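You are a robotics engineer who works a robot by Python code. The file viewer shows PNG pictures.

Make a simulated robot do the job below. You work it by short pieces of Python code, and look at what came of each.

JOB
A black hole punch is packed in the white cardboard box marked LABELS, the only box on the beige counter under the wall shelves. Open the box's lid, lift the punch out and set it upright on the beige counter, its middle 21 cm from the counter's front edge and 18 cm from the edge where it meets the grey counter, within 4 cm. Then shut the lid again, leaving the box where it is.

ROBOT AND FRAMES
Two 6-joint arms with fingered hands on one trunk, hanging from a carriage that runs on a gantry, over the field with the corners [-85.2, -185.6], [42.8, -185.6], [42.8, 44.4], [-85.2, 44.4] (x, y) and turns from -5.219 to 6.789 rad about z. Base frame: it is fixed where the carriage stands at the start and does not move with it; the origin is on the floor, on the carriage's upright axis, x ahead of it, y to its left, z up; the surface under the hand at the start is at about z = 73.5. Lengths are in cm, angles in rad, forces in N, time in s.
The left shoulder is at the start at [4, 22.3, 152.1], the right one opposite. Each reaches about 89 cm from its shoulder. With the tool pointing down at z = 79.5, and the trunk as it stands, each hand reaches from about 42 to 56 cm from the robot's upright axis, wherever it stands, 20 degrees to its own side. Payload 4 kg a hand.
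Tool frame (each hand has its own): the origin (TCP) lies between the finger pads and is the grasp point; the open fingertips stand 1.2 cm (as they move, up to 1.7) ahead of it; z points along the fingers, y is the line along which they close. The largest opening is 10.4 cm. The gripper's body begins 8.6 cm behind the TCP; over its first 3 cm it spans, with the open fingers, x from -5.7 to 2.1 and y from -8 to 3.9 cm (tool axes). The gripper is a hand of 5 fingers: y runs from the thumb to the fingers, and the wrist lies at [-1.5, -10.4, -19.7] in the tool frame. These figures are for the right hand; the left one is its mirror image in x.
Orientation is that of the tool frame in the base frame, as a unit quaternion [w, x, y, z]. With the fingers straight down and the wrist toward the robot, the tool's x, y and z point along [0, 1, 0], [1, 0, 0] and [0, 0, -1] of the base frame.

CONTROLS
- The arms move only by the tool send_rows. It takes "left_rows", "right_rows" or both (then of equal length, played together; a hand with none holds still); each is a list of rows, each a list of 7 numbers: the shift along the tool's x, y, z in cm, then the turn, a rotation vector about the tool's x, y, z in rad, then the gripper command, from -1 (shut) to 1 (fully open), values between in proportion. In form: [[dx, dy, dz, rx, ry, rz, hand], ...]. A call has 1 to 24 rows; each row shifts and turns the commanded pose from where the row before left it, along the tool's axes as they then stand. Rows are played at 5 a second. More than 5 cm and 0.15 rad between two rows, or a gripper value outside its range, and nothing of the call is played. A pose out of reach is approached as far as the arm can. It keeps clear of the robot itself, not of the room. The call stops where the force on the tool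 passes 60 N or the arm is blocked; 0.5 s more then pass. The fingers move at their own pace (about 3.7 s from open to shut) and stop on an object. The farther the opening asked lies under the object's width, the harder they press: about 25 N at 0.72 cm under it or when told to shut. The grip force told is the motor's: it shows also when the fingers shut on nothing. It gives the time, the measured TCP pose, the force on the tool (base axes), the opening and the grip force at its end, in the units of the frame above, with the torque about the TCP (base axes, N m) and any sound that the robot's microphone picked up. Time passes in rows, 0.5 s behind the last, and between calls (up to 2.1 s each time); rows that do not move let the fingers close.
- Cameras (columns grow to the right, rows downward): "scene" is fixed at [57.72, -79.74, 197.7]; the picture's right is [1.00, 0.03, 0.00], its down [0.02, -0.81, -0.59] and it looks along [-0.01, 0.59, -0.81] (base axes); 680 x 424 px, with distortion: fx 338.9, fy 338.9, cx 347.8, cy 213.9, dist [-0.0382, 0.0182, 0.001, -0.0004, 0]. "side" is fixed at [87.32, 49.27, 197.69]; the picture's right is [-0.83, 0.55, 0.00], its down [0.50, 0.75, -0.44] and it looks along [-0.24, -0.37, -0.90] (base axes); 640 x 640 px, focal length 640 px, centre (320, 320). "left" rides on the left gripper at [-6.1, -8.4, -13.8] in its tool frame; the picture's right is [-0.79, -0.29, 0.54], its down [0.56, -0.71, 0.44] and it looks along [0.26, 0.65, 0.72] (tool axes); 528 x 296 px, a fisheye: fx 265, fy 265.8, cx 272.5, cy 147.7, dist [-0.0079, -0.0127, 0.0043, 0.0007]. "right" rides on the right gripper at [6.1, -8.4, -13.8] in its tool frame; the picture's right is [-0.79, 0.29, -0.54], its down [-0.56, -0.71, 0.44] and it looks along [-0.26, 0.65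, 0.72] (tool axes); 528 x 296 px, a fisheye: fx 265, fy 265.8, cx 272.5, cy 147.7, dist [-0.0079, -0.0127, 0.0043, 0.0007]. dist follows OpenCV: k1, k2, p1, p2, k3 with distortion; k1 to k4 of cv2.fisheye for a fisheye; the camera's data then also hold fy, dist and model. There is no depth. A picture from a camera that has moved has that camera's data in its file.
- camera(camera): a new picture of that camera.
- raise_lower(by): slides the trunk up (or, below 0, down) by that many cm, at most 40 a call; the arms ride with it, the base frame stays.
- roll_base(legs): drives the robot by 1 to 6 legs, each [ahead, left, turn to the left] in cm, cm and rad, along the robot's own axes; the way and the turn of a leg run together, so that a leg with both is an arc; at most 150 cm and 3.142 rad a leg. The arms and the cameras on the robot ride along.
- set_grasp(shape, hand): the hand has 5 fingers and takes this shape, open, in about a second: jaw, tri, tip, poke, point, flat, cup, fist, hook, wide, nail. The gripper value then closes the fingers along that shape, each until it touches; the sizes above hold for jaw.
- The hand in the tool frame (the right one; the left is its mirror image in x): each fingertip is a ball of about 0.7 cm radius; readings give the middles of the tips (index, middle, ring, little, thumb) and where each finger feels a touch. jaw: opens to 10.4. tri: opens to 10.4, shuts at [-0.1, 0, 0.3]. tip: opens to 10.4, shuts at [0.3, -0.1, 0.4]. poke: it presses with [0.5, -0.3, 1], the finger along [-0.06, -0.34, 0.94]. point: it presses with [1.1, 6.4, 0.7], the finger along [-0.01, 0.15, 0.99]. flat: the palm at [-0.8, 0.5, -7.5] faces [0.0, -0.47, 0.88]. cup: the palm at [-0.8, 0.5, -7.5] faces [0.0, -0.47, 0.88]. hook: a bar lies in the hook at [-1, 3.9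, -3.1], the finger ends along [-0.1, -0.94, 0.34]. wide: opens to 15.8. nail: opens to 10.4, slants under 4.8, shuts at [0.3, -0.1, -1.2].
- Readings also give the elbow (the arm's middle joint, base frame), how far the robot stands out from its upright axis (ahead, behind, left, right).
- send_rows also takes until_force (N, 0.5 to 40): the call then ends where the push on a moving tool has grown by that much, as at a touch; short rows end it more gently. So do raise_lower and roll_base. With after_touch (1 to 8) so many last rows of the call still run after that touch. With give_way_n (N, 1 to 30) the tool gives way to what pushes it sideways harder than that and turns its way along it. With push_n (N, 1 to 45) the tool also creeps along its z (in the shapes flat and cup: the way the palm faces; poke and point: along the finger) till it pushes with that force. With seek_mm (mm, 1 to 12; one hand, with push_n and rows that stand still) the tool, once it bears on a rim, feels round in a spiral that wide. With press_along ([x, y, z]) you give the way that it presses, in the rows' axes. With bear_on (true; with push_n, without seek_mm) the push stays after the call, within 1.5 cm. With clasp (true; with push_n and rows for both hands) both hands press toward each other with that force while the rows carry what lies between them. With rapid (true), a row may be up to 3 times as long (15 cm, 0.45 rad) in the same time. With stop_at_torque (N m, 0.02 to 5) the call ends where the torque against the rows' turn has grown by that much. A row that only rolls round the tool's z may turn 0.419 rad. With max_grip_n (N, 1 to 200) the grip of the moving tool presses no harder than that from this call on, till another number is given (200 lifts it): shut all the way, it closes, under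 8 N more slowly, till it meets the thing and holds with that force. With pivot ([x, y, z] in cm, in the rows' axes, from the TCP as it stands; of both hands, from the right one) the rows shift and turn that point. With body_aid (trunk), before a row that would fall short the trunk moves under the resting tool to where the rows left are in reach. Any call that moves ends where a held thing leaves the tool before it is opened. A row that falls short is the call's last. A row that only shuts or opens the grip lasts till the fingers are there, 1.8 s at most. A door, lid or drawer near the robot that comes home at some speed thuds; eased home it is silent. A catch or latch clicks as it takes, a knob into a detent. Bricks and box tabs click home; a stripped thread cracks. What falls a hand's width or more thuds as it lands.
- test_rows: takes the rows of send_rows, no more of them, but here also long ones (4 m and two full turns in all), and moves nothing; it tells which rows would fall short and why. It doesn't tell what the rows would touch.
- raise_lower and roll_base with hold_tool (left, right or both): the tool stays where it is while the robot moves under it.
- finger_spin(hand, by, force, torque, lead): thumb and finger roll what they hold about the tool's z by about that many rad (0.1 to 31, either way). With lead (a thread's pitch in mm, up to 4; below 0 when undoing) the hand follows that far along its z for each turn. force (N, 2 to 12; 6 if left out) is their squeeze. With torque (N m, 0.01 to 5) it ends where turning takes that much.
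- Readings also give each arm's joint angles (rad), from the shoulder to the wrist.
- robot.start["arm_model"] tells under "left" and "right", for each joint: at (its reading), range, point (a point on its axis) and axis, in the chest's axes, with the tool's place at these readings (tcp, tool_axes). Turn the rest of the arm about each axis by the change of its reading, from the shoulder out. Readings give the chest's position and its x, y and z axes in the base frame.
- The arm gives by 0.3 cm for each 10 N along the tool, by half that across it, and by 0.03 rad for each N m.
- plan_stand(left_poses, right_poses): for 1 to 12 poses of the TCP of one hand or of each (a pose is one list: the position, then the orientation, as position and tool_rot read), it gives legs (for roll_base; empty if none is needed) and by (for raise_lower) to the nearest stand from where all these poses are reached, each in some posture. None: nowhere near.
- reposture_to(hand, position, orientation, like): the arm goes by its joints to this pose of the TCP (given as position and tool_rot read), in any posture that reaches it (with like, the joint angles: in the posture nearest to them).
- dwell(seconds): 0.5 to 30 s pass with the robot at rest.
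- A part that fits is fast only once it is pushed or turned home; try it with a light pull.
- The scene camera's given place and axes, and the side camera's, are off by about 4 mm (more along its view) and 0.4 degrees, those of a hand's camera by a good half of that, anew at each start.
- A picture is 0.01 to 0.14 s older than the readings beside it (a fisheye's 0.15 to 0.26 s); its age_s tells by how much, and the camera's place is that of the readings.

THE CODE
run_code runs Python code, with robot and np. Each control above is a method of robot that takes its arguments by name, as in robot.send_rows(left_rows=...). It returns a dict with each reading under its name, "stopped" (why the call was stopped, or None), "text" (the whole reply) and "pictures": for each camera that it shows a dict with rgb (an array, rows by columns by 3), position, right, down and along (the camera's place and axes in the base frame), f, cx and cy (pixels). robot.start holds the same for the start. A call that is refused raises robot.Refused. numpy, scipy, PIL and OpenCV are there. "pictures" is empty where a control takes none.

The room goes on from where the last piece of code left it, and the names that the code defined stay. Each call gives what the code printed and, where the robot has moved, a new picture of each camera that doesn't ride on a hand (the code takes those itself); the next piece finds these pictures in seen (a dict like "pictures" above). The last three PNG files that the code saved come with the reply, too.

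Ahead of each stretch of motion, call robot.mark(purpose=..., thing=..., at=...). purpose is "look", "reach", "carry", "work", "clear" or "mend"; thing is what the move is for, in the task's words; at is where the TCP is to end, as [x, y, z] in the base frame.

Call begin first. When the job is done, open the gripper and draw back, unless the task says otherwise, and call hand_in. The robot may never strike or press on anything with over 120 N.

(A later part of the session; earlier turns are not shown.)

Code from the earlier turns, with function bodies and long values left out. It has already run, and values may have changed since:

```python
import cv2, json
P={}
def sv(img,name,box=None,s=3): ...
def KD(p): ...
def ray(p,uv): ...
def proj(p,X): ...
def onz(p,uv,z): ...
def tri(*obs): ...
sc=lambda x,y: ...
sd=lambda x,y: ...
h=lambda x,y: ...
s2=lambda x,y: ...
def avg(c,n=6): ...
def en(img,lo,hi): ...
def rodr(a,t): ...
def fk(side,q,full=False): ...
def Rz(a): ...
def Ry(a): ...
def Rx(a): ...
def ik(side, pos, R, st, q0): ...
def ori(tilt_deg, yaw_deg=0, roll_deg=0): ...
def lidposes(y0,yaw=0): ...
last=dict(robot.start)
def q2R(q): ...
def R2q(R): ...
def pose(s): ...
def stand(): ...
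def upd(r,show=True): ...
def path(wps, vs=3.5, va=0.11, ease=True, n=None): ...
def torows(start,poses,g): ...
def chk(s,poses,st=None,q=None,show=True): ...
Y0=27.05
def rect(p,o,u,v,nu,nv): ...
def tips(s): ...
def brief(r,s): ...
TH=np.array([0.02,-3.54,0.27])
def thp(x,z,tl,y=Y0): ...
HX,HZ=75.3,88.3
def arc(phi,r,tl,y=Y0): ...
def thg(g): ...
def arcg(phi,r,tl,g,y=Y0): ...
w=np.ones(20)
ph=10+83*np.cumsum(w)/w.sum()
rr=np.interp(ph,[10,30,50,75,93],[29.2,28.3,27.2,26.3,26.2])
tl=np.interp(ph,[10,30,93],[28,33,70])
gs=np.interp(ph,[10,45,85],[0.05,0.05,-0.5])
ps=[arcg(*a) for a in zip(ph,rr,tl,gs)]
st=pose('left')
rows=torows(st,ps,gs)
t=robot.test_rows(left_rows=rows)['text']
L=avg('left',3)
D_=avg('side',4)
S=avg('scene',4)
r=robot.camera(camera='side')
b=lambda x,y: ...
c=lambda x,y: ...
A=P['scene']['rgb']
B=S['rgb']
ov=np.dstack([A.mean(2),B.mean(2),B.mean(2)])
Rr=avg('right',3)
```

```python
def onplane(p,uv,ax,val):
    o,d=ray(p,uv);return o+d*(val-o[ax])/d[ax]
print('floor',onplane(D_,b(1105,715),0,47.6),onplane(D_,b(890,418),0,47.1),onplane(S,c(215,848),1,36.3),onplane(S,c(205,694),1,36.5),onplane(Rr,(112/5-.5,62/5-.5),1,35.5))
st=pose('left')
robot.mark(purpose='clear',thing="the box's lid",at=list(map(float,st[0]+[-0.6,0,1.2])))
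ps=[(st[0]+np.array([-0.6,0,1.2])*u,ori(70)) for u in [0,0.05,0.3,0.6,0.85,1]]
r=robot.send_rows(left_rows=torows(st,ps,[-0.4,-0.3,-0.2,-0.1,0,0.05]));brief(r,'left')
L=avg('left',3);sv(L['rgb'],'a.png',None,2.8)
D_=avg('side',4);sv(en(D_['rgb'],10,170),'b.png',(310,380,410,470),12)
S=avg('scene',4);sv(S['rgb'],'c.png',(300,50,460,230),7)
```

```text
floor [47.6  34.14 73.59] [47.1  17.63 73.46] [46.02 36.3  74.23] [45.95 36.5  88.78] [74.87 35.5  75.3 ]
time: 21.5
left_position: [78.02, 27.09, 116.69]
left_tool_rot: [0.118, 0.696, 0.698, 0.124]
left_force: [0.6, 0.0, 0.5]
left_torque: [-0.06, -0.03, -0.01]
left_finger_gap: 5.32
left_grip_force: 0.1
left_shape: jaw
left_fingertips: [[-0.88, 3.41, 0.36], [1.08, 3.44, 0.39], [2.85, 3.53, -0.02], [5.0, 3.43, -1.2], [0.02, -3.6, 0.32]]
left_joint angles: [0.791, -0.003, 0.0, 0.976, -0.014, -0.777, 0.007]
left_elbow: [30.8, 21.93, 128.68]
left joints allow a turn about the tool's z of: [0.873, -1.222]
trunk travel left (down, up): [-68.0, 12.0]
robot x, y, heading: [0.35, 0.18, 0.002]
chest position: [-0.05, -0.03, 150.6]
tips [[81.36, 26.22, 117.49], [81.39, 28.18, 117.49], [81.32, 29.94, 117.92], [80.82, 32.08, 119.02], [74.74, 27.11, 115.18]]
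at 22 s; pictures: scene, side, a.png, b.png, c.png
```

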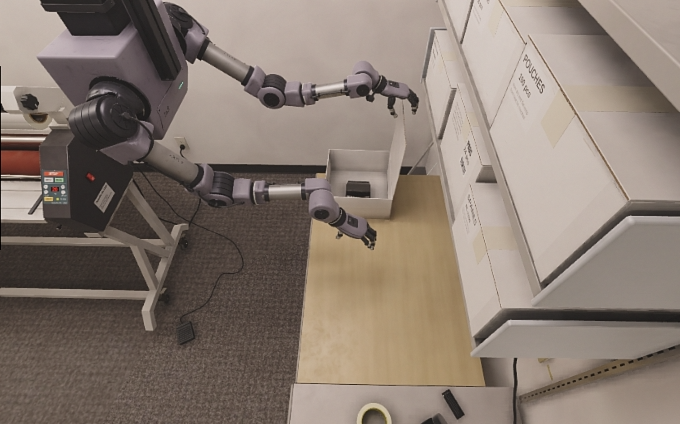

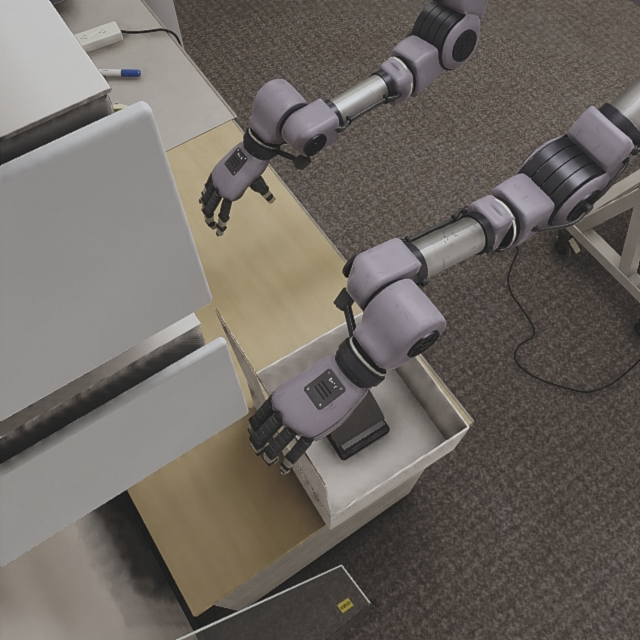

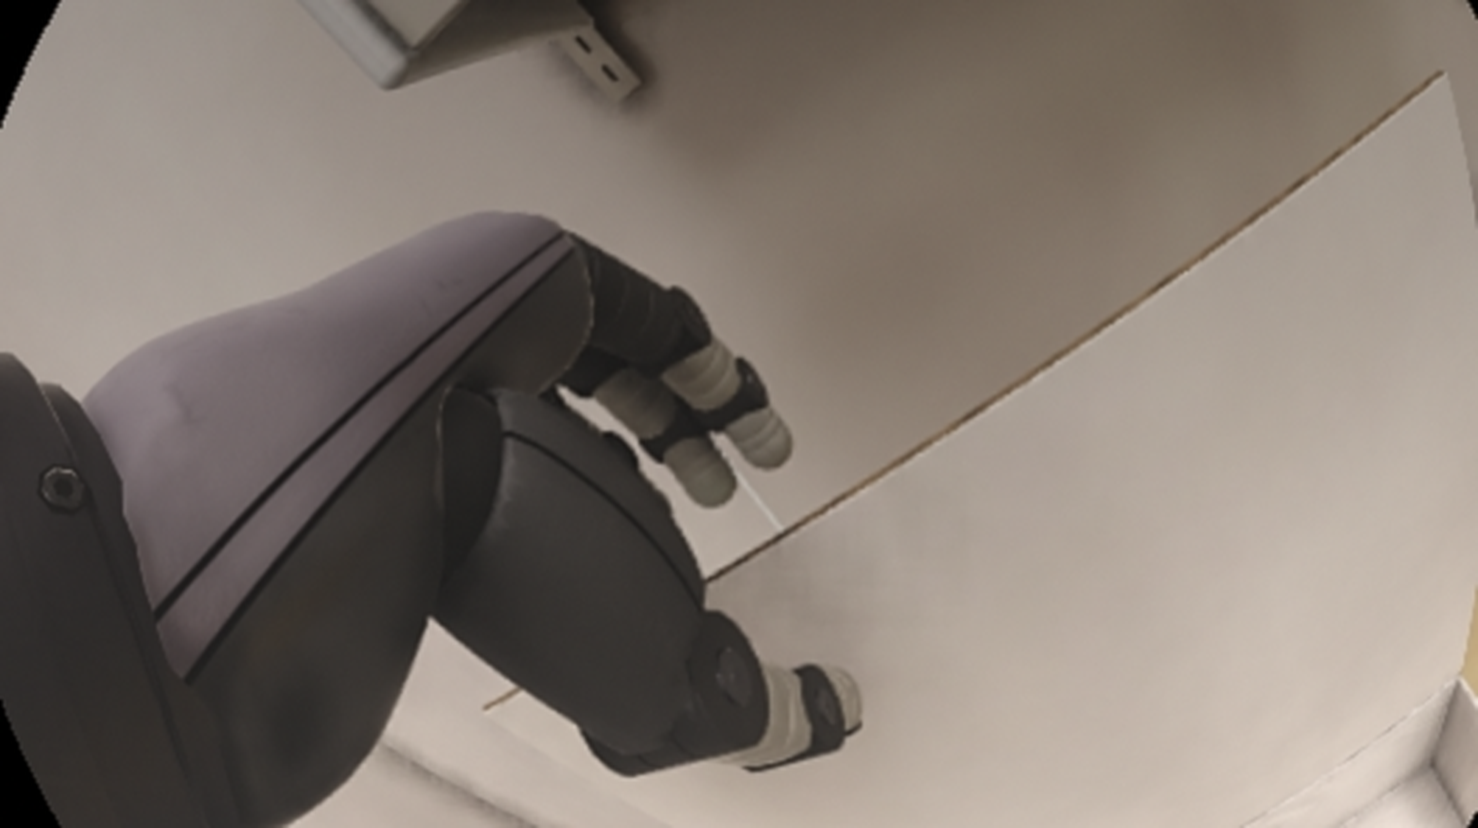

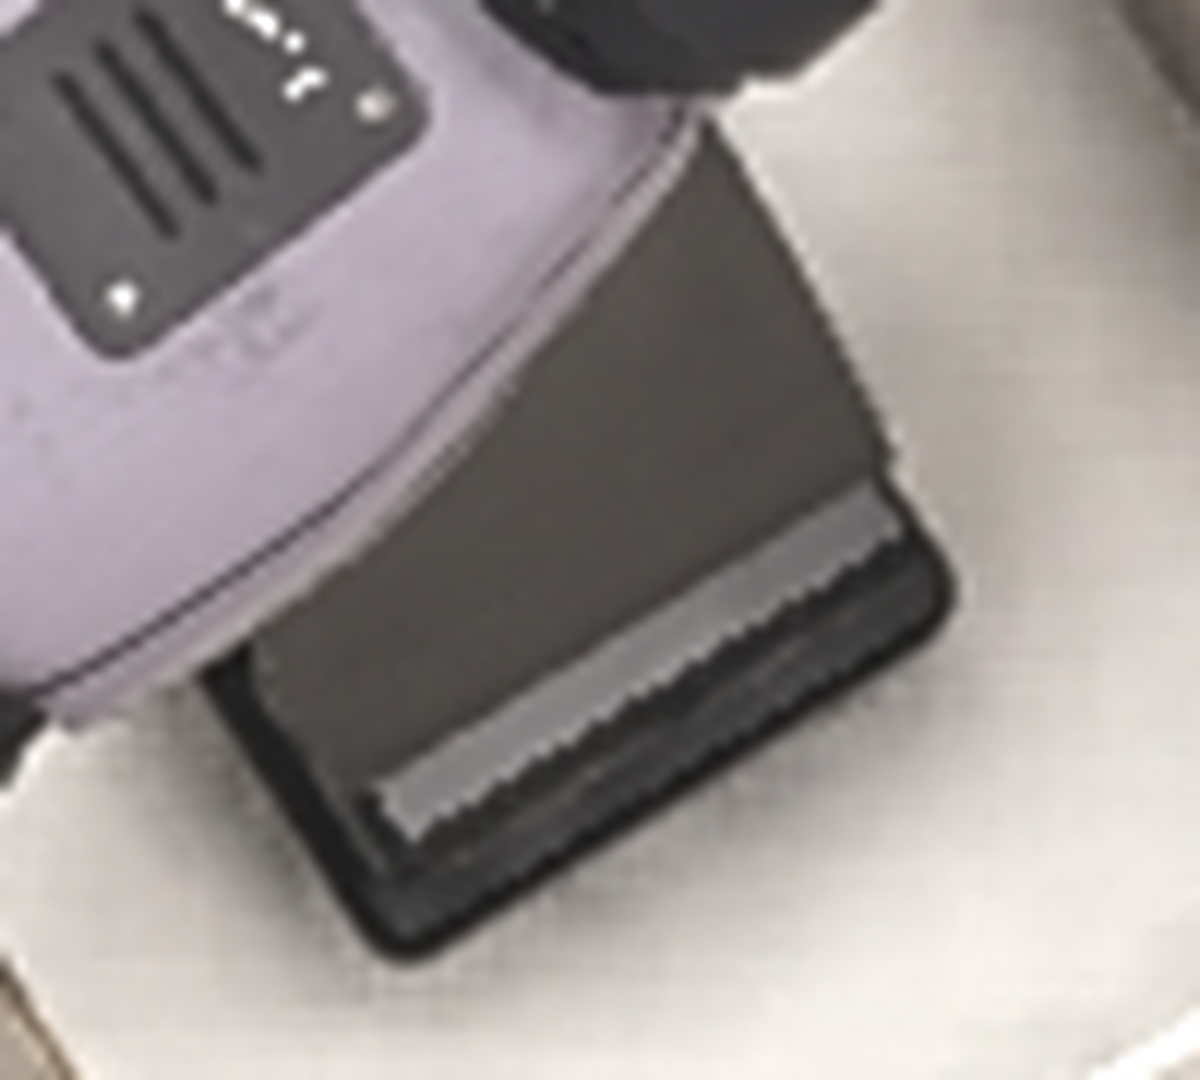

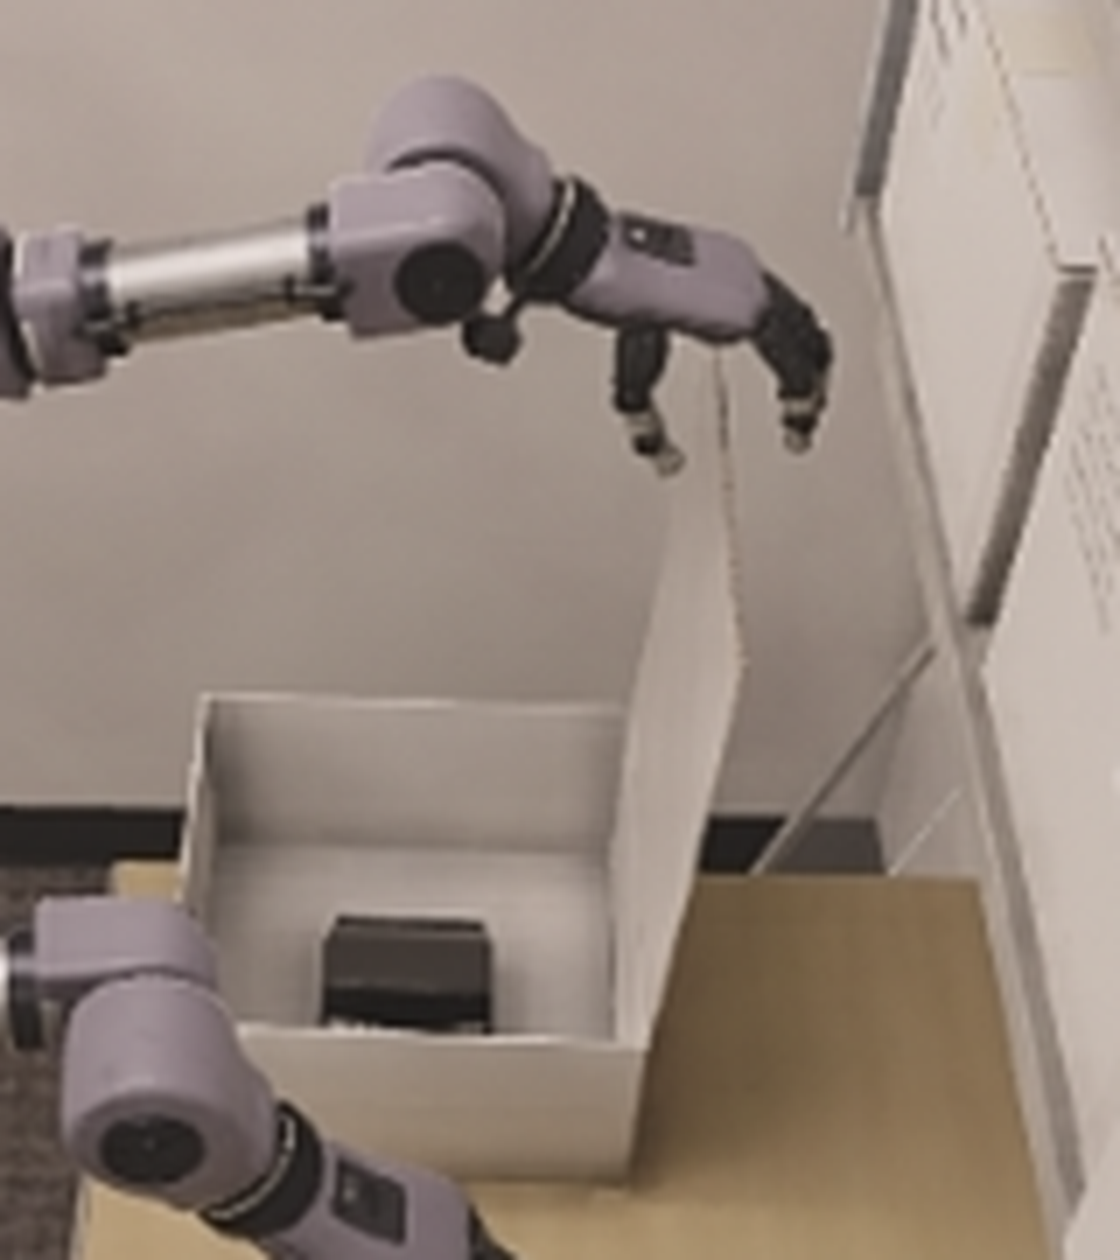

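```python
b=lambda x,y:(310+x/12-.5,380+y/12-.5)
print('base corners',onz(D_,b(400,980),74.2),onz(D_,b(972,597),74.6),onz(D_,b(200,680),74.2))
print('rod',onz(D_,b(395,820),78),onz(D_,b(890,505),78))
print('lever',onz(D_,b(705,115),82),onz(D_,b(893,460),78),onz(D_,b(248,650),80))
sv(en(S['rgb'],10,120),'a.png',(340,173,378,203),30)
Rr=avg('right',6);sv(en(Rr['rgb'],10,120),'b.png',(0,35,50,105),16)
```

```text
base corners [67.13 26.8  74.2 ] [55.76 26.85 74.6 ] [67.07 20.9  74.2 ]
rod [66.38 25.36 78.  ] [56.83 25.52 78.  ]
lever [56.53 19.49 82.  ] [56.35 24.94 78.  ] [67.12 22.25 80.  ]
at 22 s; pictures: a.png, b.png
```

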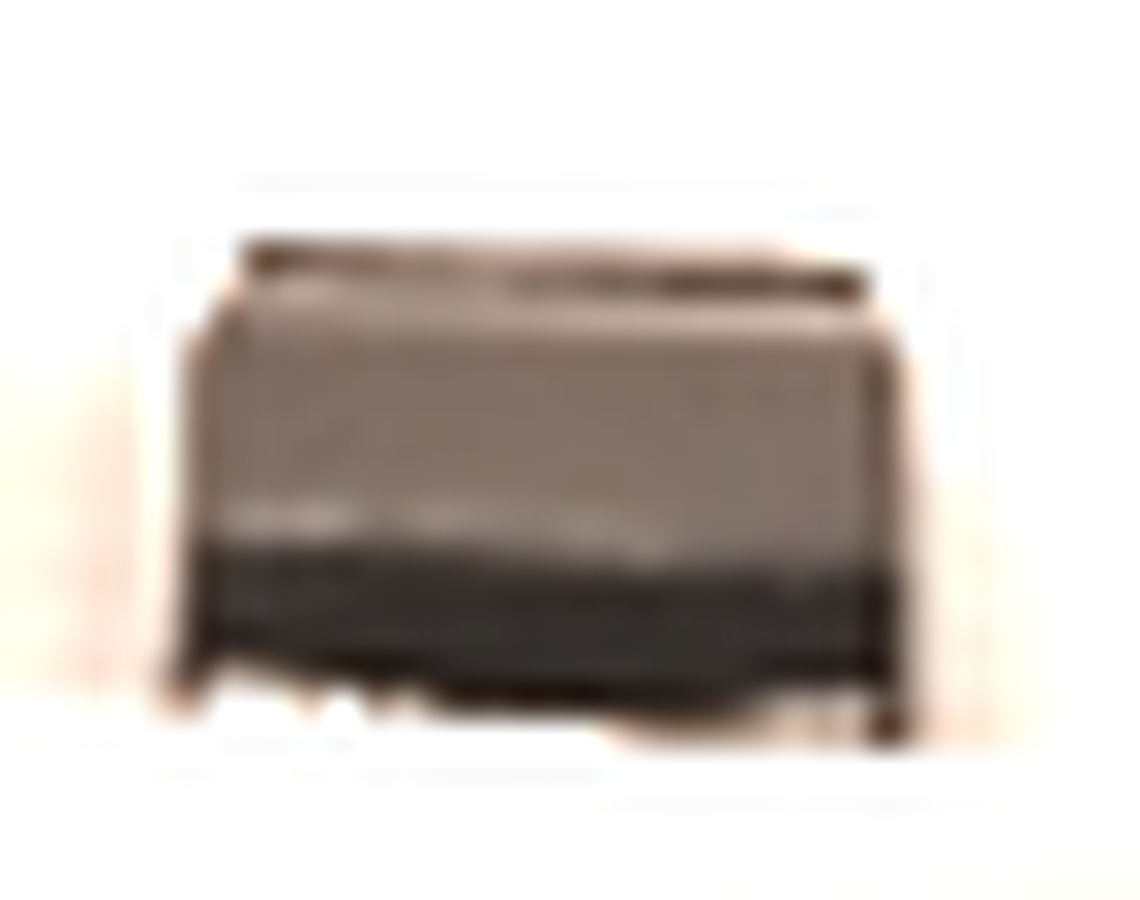

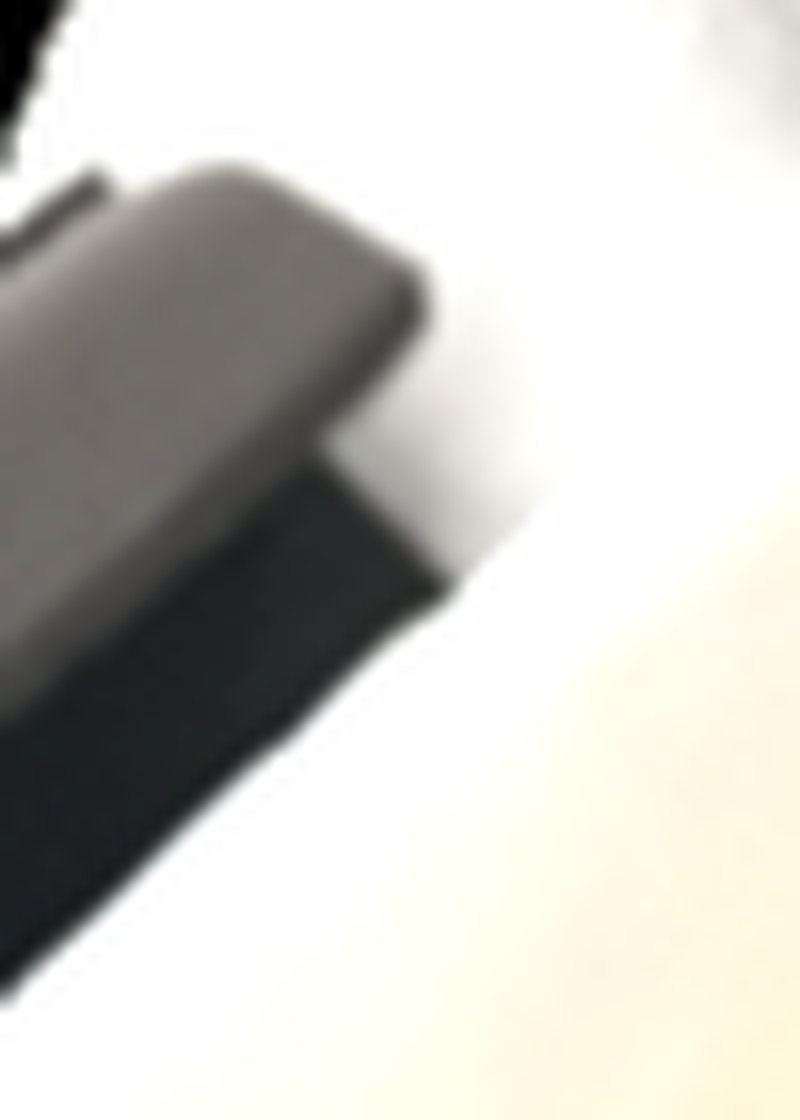

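```python
st=pose('left')
ps=path([st,(np.array([76.6,27.0,119.6]),ori(70)),(np.array([70,26.3,120.3]),ori(71)),(np.array([56,24,118]),ori(76))],vs=3.0)
print(chk('left',ps))
rows=torows(st,ps,np.linspace(0.15,1,len(ps)))
t=robot.test_rows(left_rows=rows)['text'];print(t);assert 'every row' in t
robot.mark(purpose='reach',thing="the black hole punch",at=[61.4,22.5,78])
r=robot.send_rows(left_rows=rows);upd(r,False);print(r['stopped'],last['left_position'])
assert r['stopped'] is None
r=robot.raise_lower(by=-14);brief(r,'left');print(r['stopped'],last['right_position'])
L=avg('left',5);sv(L['rgb'],'a.png',None,2.8)
D_=avg('side',5);sv(en(D_['rgb'],10,170),'b.png',(295,365,405,470),11)
uv=proj(L,[61.4,21.6,78])[0].astype(int);print(uv)
bx=(uv[0]-75,uv[1]-70,uv[0]+75,min(uv[1]+70,296));print(bx)
sv(en(L['rgb'],10,150),'c.png',bx,8)
```

```text
[ 77.73  27.08 117.77] [ 0.79 -0.    0.    1.02 -0.01 -0.82  0.  ] 0.0 0.4 elb [ 30.48  22.22 128.48] wr [ 61.21  28.44 132.81]
[ 76.79  27.01 119.49] [ 0.76 -0.    0.    1.12 -0.   -0.89  0.  ] 0.0 0.4 elb [ 29.91  22.25 127.82] wr [ 60.23  28.49 134.47]
[ 74.72  26.83 120.  ] [ 0.7  -0.    0.    1.25 -0.   -0.97  0.  ] 0.0 0.4 elb [ 28.47  22.13 126.27] wr [ 58.24  28.33 135.06]
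[ 71.84  26.52 120.25] [ 0.62 -0.01  0.    1.41 -0.01 -1.05  0.  ] 0.0 0.39 elb [ 26.44  21.86 124.39] wr [ 55.47  28.02 135.43]
[ 69.11  26.19 120.29] [ 0.55 -0.02  0.    1.54 -0.02 -1.12  0.  ] 0.0 0.38 elb [ 24.57  21.51 122.9 ] wr [ 52.89  27.68 135.64]
[ 66.52  25.83 120.17] [ 0.49 -0.03  0.    1.65 -0.03 -1.18 -0.  ] 0.0 0.37 elb [ 22.88  21.1  121.73] wr [ 50.55  27.33 135.77]
[ 63.94  25.44 119.91] [ 0.43 -0.05  0.    1.74 -0.05 -1.24 -0.01] 0.0 0.35 elb [ 21.14  20.57 120.69] wr [ 48.22  26.94 135.76]
[ 61.37  25.01 119.48] [ 0.37 -0.07  0.    1.83 -0.06 -1.28 -0.02] 0.0 0.33 elb [ 19.33  19.91 119.76] wr [ 45.9   26.51 135.58]
[ 58.81  24.55 118.87] [ 0.31 -0.09  0.    1.91 -0.08 -1.32 -0.03] 0.0 0.31 elb [ 17.4   19.1  118.95] wr [ 43.6   26.05 135.22]
[ 56.89  24.18 118.3 ] [ 0.27 -0.11  0.    1.97 -0.09 -1.34 -0.05] 0.0 0.29 elb [ 15.88  18.39 118.42] wr [ 41.89  25.68 134.84]
[ 56.  24. 118.] [ 0.24 -0.12  0.    1.99 -0.1  -1.35 -0.05] 0.0 0.28 elb [ 15.14  18.02 118.2 ] wr [ 41.09  25.5  134.62]
(array([ 0.24, -0.12,  0.  ,  1.99, -0.1 , -1.35, -0.05]), np.float64(0.27762804994012946), np.float64(0.0010711652164448944), np.float64(0.15620503671369934))
every row is in reach
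left fingertips at the last pose, as now bent (base frame): [[59.3, 23.2, 118.3], [59.4, 25.1, 118.3], [59.4, 27.0, 118.7], [59.0, 29.1, 119.9], [52.6, 24.1, 116.7]]
None [55.94, 24.25, 118.07]
time: 26.4
left_position: [55.99, 24.21, 103.98]
left_tool_rot: [0.087, 0.703, 0.7, 0.088]
left_force: [-0.2, 0.1, 0.6]
left_torque: [0.0, 0.02, -0.05]
left_finger_gap: 10.17
left_grip_force: 0.1
left_shape: jaw
left_fingertips: [[-1.01, 5.78, 0.22], [0.95, 5.9, 0.43], [3.03, 5.88, -0.02], [5.53, 5.46, -1.75], [0.0, -6.06, 0.06]]
left_joint angles: [0.237, -0.113, 0.0, 1.998, -0.089, -1.339, -0.052]
left_elbow: [14.95, 18.31, 104.25]
trunk travel left (down, up): [-54.0, 26.0]
robot x, y, heading: [0.35, 0.18, 0.002]
chest position: [0.01, -0.06, 136.9]
tips [[61.64, 23.17, 105.18], [61.82, 25.13, 105.01], [61.7, 27.21, 105.45], [60.88, 29.71, 107.03], [50.13, 24.24, 102.43]]
None [59.78, -17.39, 83.88]
[388 245]
(np.int64(313), np.int64(175), np.int64(463), 296)
at 26 s; pictures: scene, side, a.png, b.png, c.png
```

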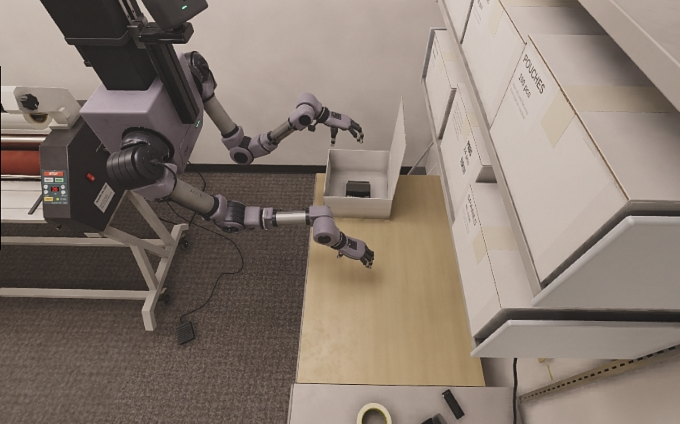

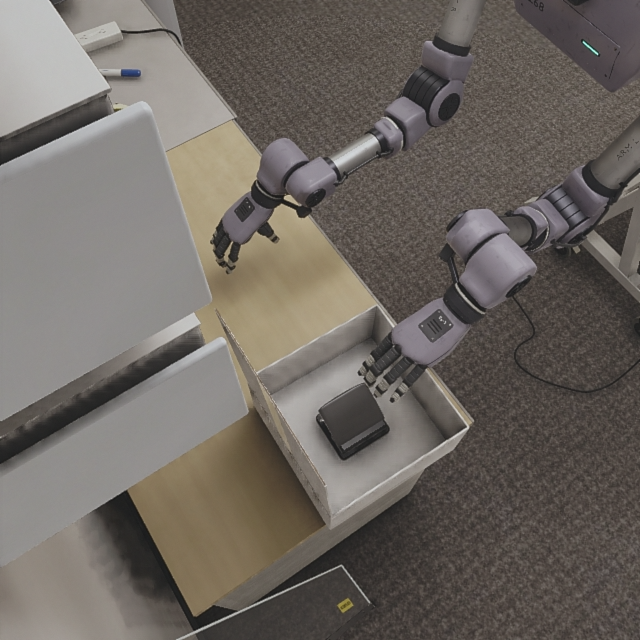

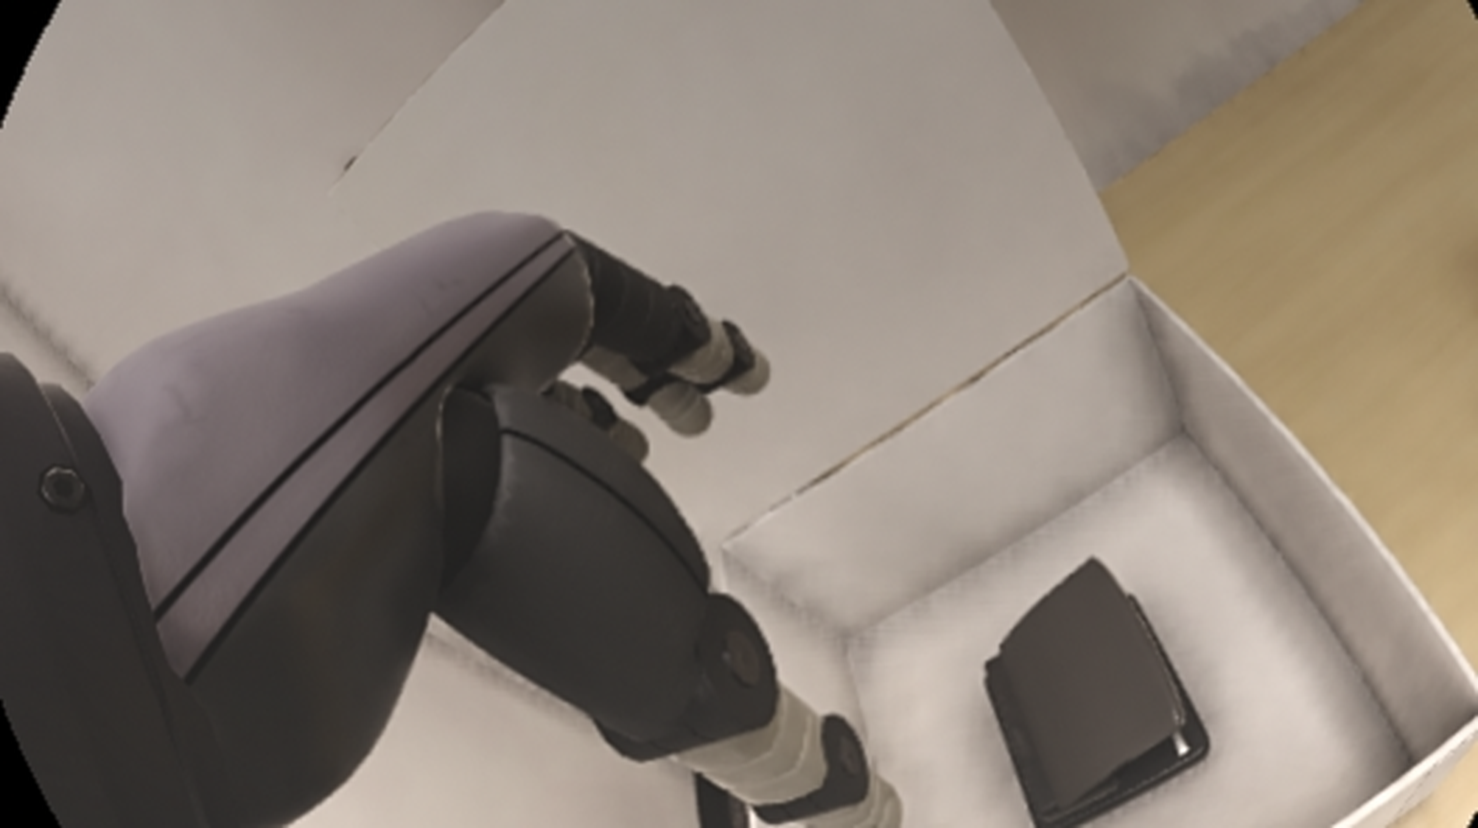

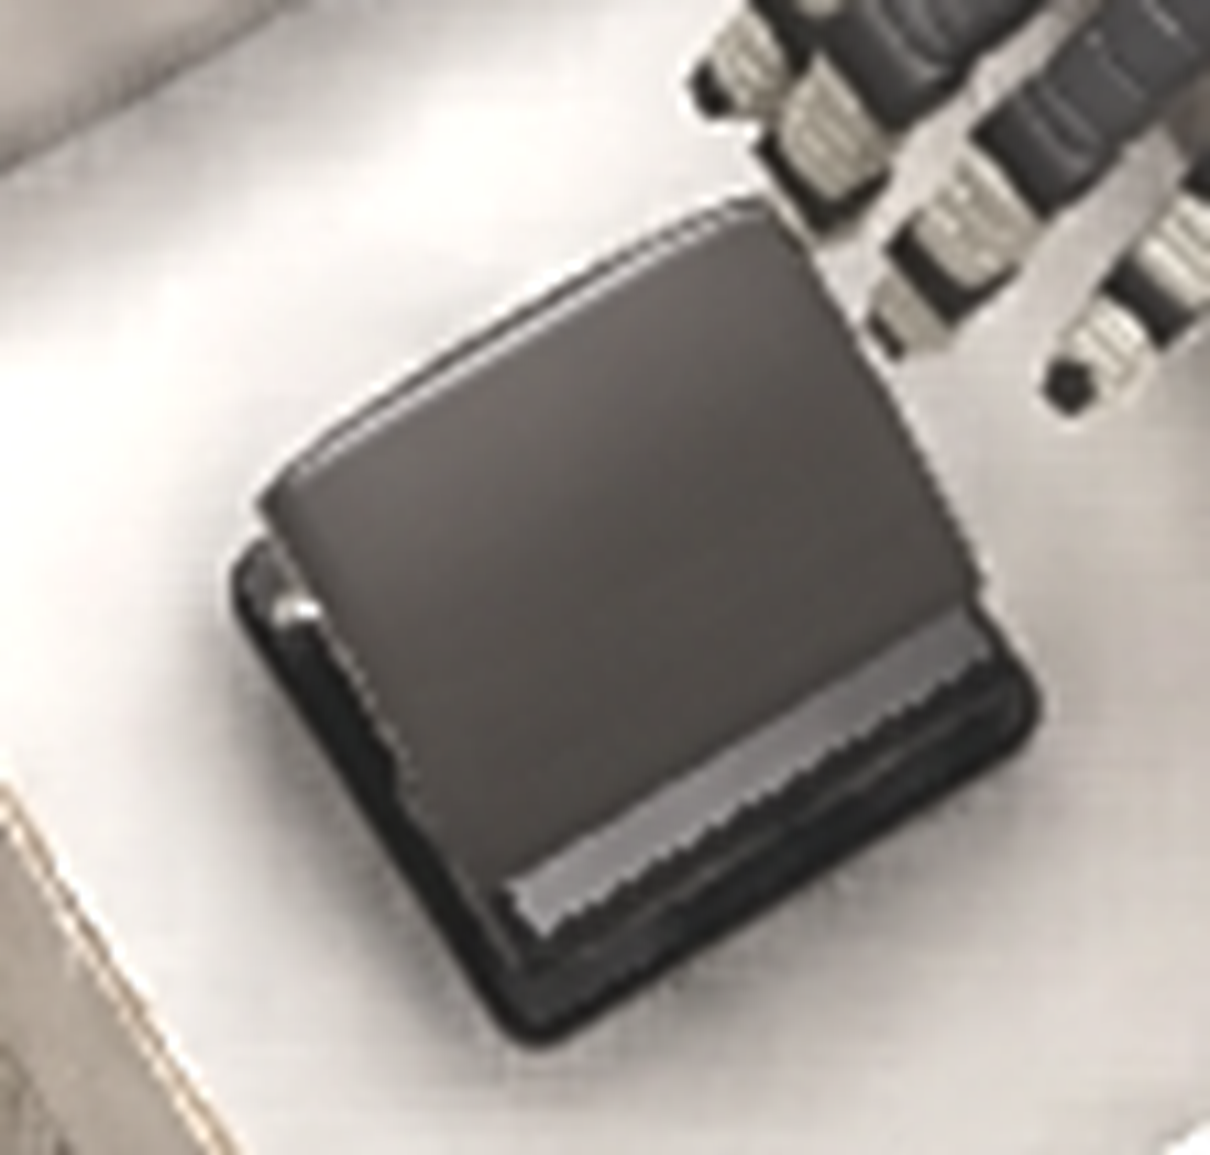

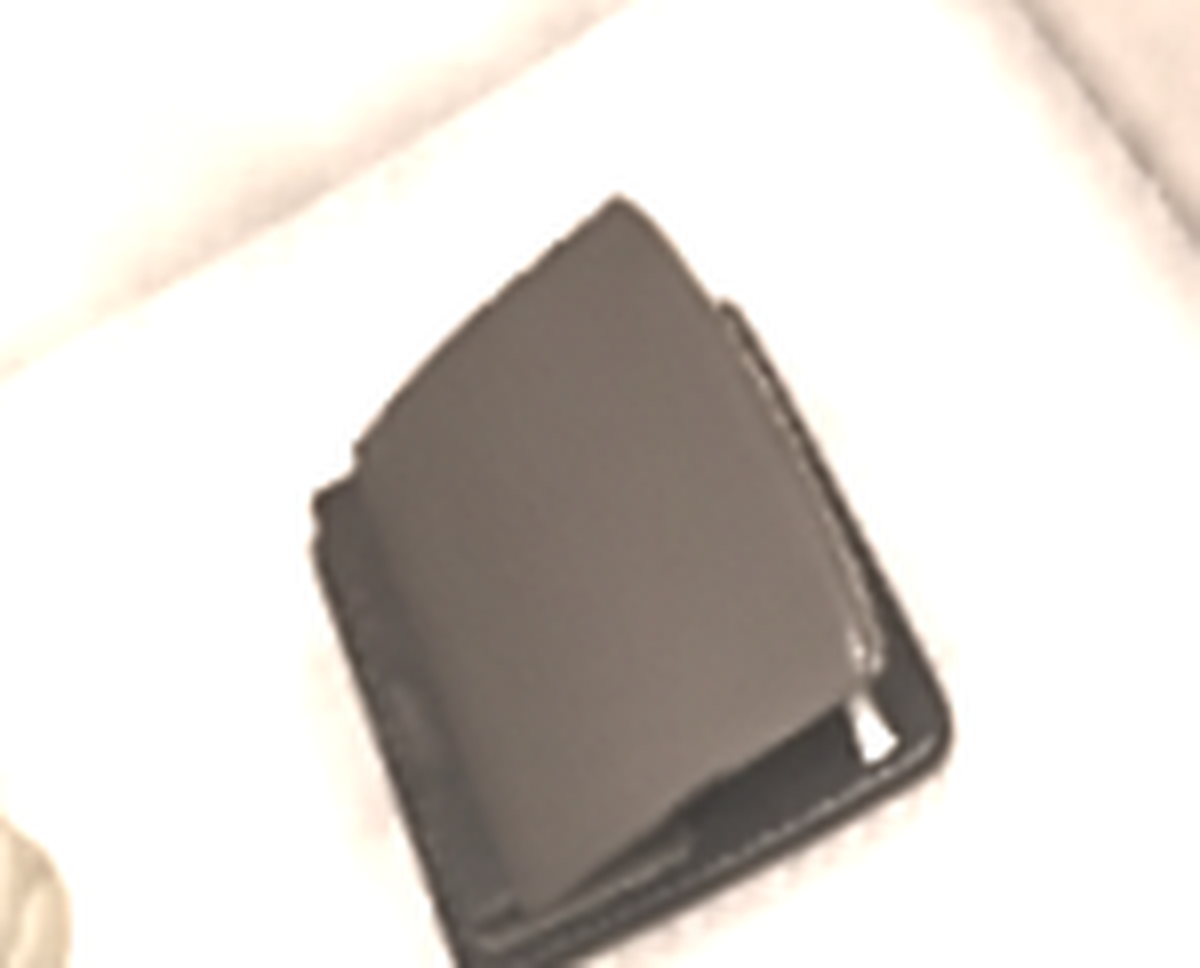

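```python
b=lambda x,y:(295+x/11-.5,365+y/11-.5)
l=lambda x,y:(313+x/8-.5,175+y/8-.5)
rr_=lambda x,y:(x/16-.5,35+y/16-.5)
print('lever tip +x',tri((D_,b(255,505)),(L,l(620,193))),tri((D_,b(255,505)),(L,l(620,193)),(Rr,rr_(425,275))))
print('lever tip -x',tri((D_,b(765,193)),(L,l(880,672))))
print('lever root +x',tri((D_,b(480,885)),(L,l(352,448))))
print('lever root -x',tri((D_,b(985,590)),(L,l(525,910))))
print('bridge +x',tri((D_,b(535,945)),(L,l(312,497))))
print('bridge -x',tri((D_,b(1000,650)),(L,l(465,925))))
print('base side',onz(D_,b(220,580),74.3),onz(D_,b(528,1062),74.1),onz(D_,b(1057,715),74.6))
print('base left',onz(L,l(965,755),74.3),onz(L,l(600,960),73.9),onz(L,l(735,305),75.3),onz(L,l(930,660),75.3))
print('base top edge',onplane(L,l(760,840),0,55.7),'bottom',onplane(L,l(780,865),0,55.7),'cheek',onplane(L,l(690,840),0,56.4),onplane(L,l(490,940),0,56.4),onplane(L,l(720,775),0,56.4))
im=rect(L,[56.4,30,86],[0,-0.015,0],[0,0,-0.015],1100,900);im=en(im,15,110).astype(np.uint8).copy()
for z in range(73,86):
    y=int((86-z)/.015);cv2.line(im,(0,y),(30,y),(255,0,0),1);cv2.putText(im,str(z),(35,y+4),0,0.5,(255,0,0))
for y in range(14,30):
    x=int((30-y)/.015);cv2.line(im,(x,870),(x,900),(255,0,0),1);cv2.putText(im,str(y),(x-10,860),0,0.5,(255,0,0))
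sv(im,'a.png',None,1)
im=rect(D_,[66.6,30,86],[0,-0.015,0],[0,0,-0.015],1100,900);im=en(im,15,90).astype(np.uint8).copy()
for z in range(73,86):
    y=int((86-z)/.015);cv2.line(im,(0,y),(30,y),(255,0,0),1);cv2.putText(im,str(z),(35,y+4),0,0.5,(255,0,0))
for y in range(14,30):
    x=int((30-y)/.015);cv2.line(im,(x,870),(x,900),(255,0,0),1);cv2.putText(im,str(y),(x-10,860),0,0.5,(255,0,0))
sv(im,'b.png',None,1)
```

```text
lever tip +x (array([66.7 , 17.68, 81.1 ]), [0.23, 0.23]) (array([66.46, 17.82, 81.46]), [0.46, 0.11, 0.36])
lever tip -x (array([55.93, 17.85, 80.8 ]), [0.32, 0.32])
lever root +x (array([66.7 , 24.82, 78.51]), [0.3, 0.3])
lever root -x (array([56.26, 25.3 , 78.26]), [0.3, 0.3])
bridge +x (array([66.43, 26.09, 78.06]), [0.27, 0.27])
bridge -x (array([56.61, 26.37, 78.19]), [0.38, 0.38])
base side [66.88 16.42 74.3 ] [67.15 26.73 74.1 ] [55.77 26.9  74.6 ]
base left [55.45 17.46 74.3 ] [55.72 25.42 73.9 ] [66.34 17.   75.3 ] [57.24 17.21 75.3 ]
base top edge [55.7  21.48 76.01] bottom [55.7  21.54 73.62] cheek [56.4  22.64 76.08] [56.4  26.71 76.56] [56.4  21.4  78.69]
at 26 s; pictures: a.png, b.png
```

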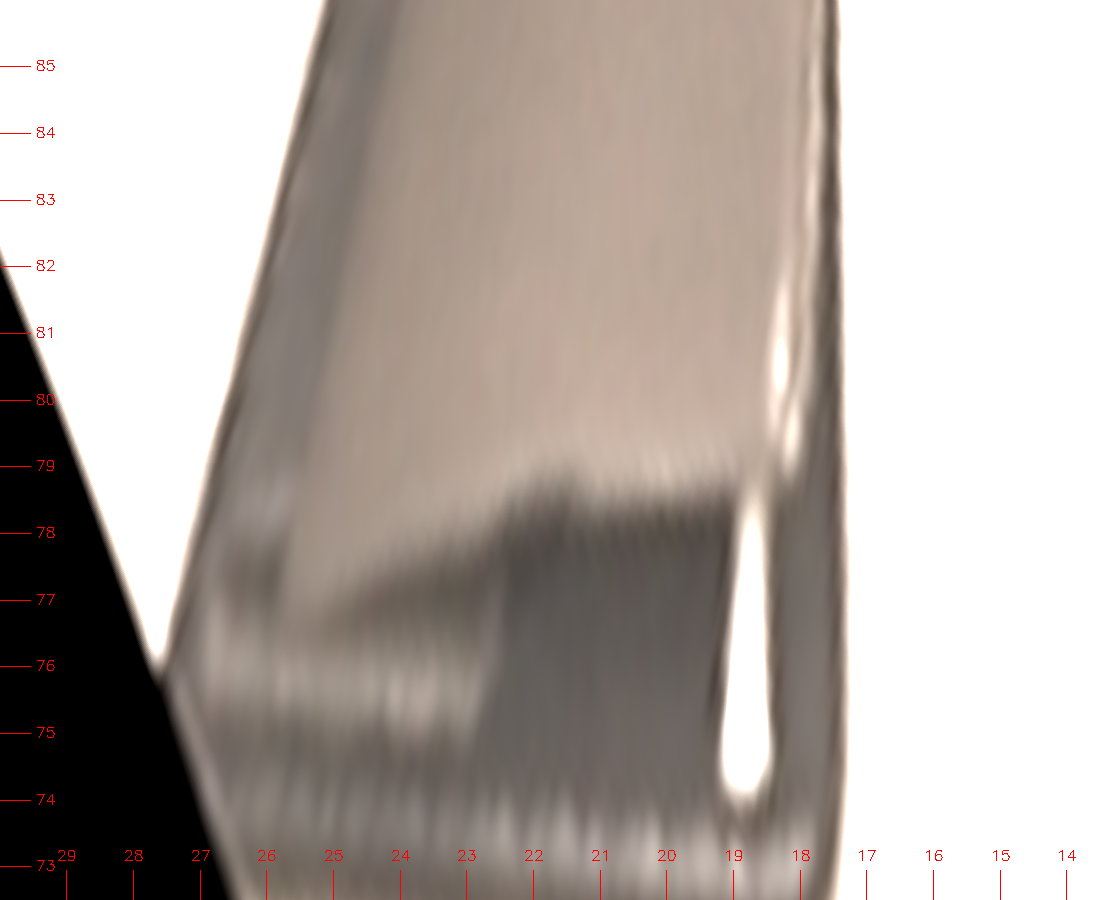

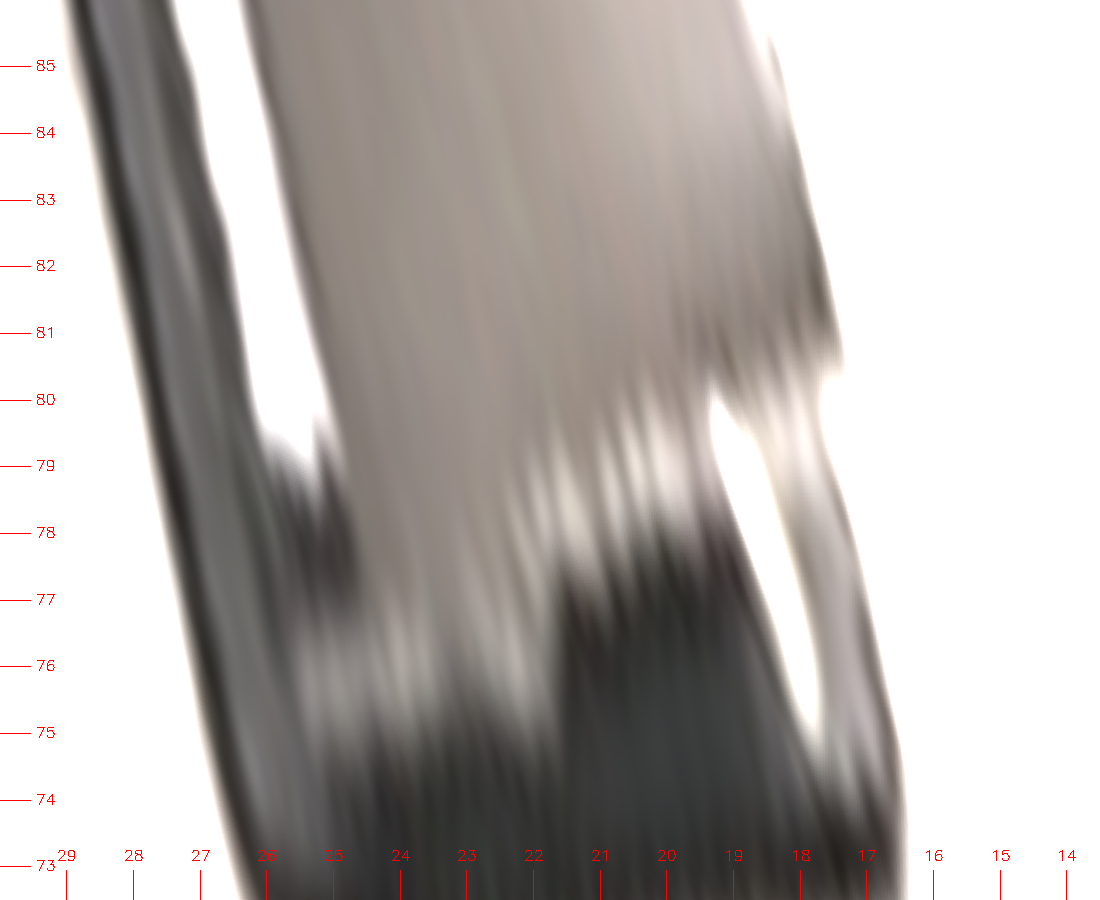

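```python
Lp,Dp=L,D_
r=robot.set_grasp(shape='wide',hand='left');brief(r,'left')
S=avg('scene',8);L=avg('left',3)
def grid(im,x0,z0,s):
    im=im.astype(np.uint8).copy()
    for k in range(0,30):
        cv2.line(im,(int(k/s),0),(int(k/s),15),(255,0,0),1);cv2.putText(im,str(x0+k),(int(k/s)-8,30),0,0.4,(255,0,0))
        cv2.line(im,(0,int(k/s)),(15,int(k/s)),(255,0,0),1);cv2.putText(im,str(z0+k),(18,int(k/s)+4),0,0.4,(255,0,0))
    return im
p,R=pose('right');s=0.025
a=grid(rect(S,p+R@[0,-12,-14],R[:,1]*s,R[:,2]*s,960,720),-12,-14,s)
p,R=pose('left')
b_=grid(rect(S,p+R@[0,-12,-14],R[:,1]*s,R[:,2]*s,960,720),-12,-14,s)
sv(np.vstack([a,b_]),'a.png',None,1)
a=grid(rect(Lp,p+R@[0,-12,-14],R[:,1]*s,R[:,2]*s,960,720),-12,-14,s)
b_=grid(rect(L,p+R@[0,-12,-14],R[:,1]*s,R[:,2]*s,960,720),-12,-14,s)
sv(np.vstack([a,b_]),'b.png',None,1)
sv(L['rgb'],'c.png',None,2.5)
```

```text
time: 27.3
left_position: [55.98, 24.21, 103.93]
left_tool_rot: [0.087, 0.703, 0.7, 0.088]
left_force: [0.0, 0.0, -0.1]
left_torque: [0.0, 0.01, -0.02]
left_finger_gap: 15.39
left_grip_force: 0.0
left_shape: wide
left_fingertips: [[-1.44, 8.39, -1.62], [1.0, 8.35, -1.37], [3.42, 8.45, -1.81], [5.93, 7.49, -3.63], [-0.05, -8.38, -1.43]]
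left_joint angles: [0.236, -0.113, 0.0, 1.998, -0.089, -1.337, -0.052]
left_elbow: [15.01, 18.38, 104.2]
trunk travel left (down, up): [-54.0, 26.0]
robot x, y, heading: [0.35, 0.18, 0.002]
chest position: [0.01, -0.06, 136.9]
tips [[63.71, 22.73, 107.56], [63.74, 25.17, 107.31], [63.74, 27.59, 107.77], [62.37, 30.1, 109.3], [47.51, 24.2, 103.26]]
at 27 s; pictures: scene, side, a.png, b.png, c.png
```

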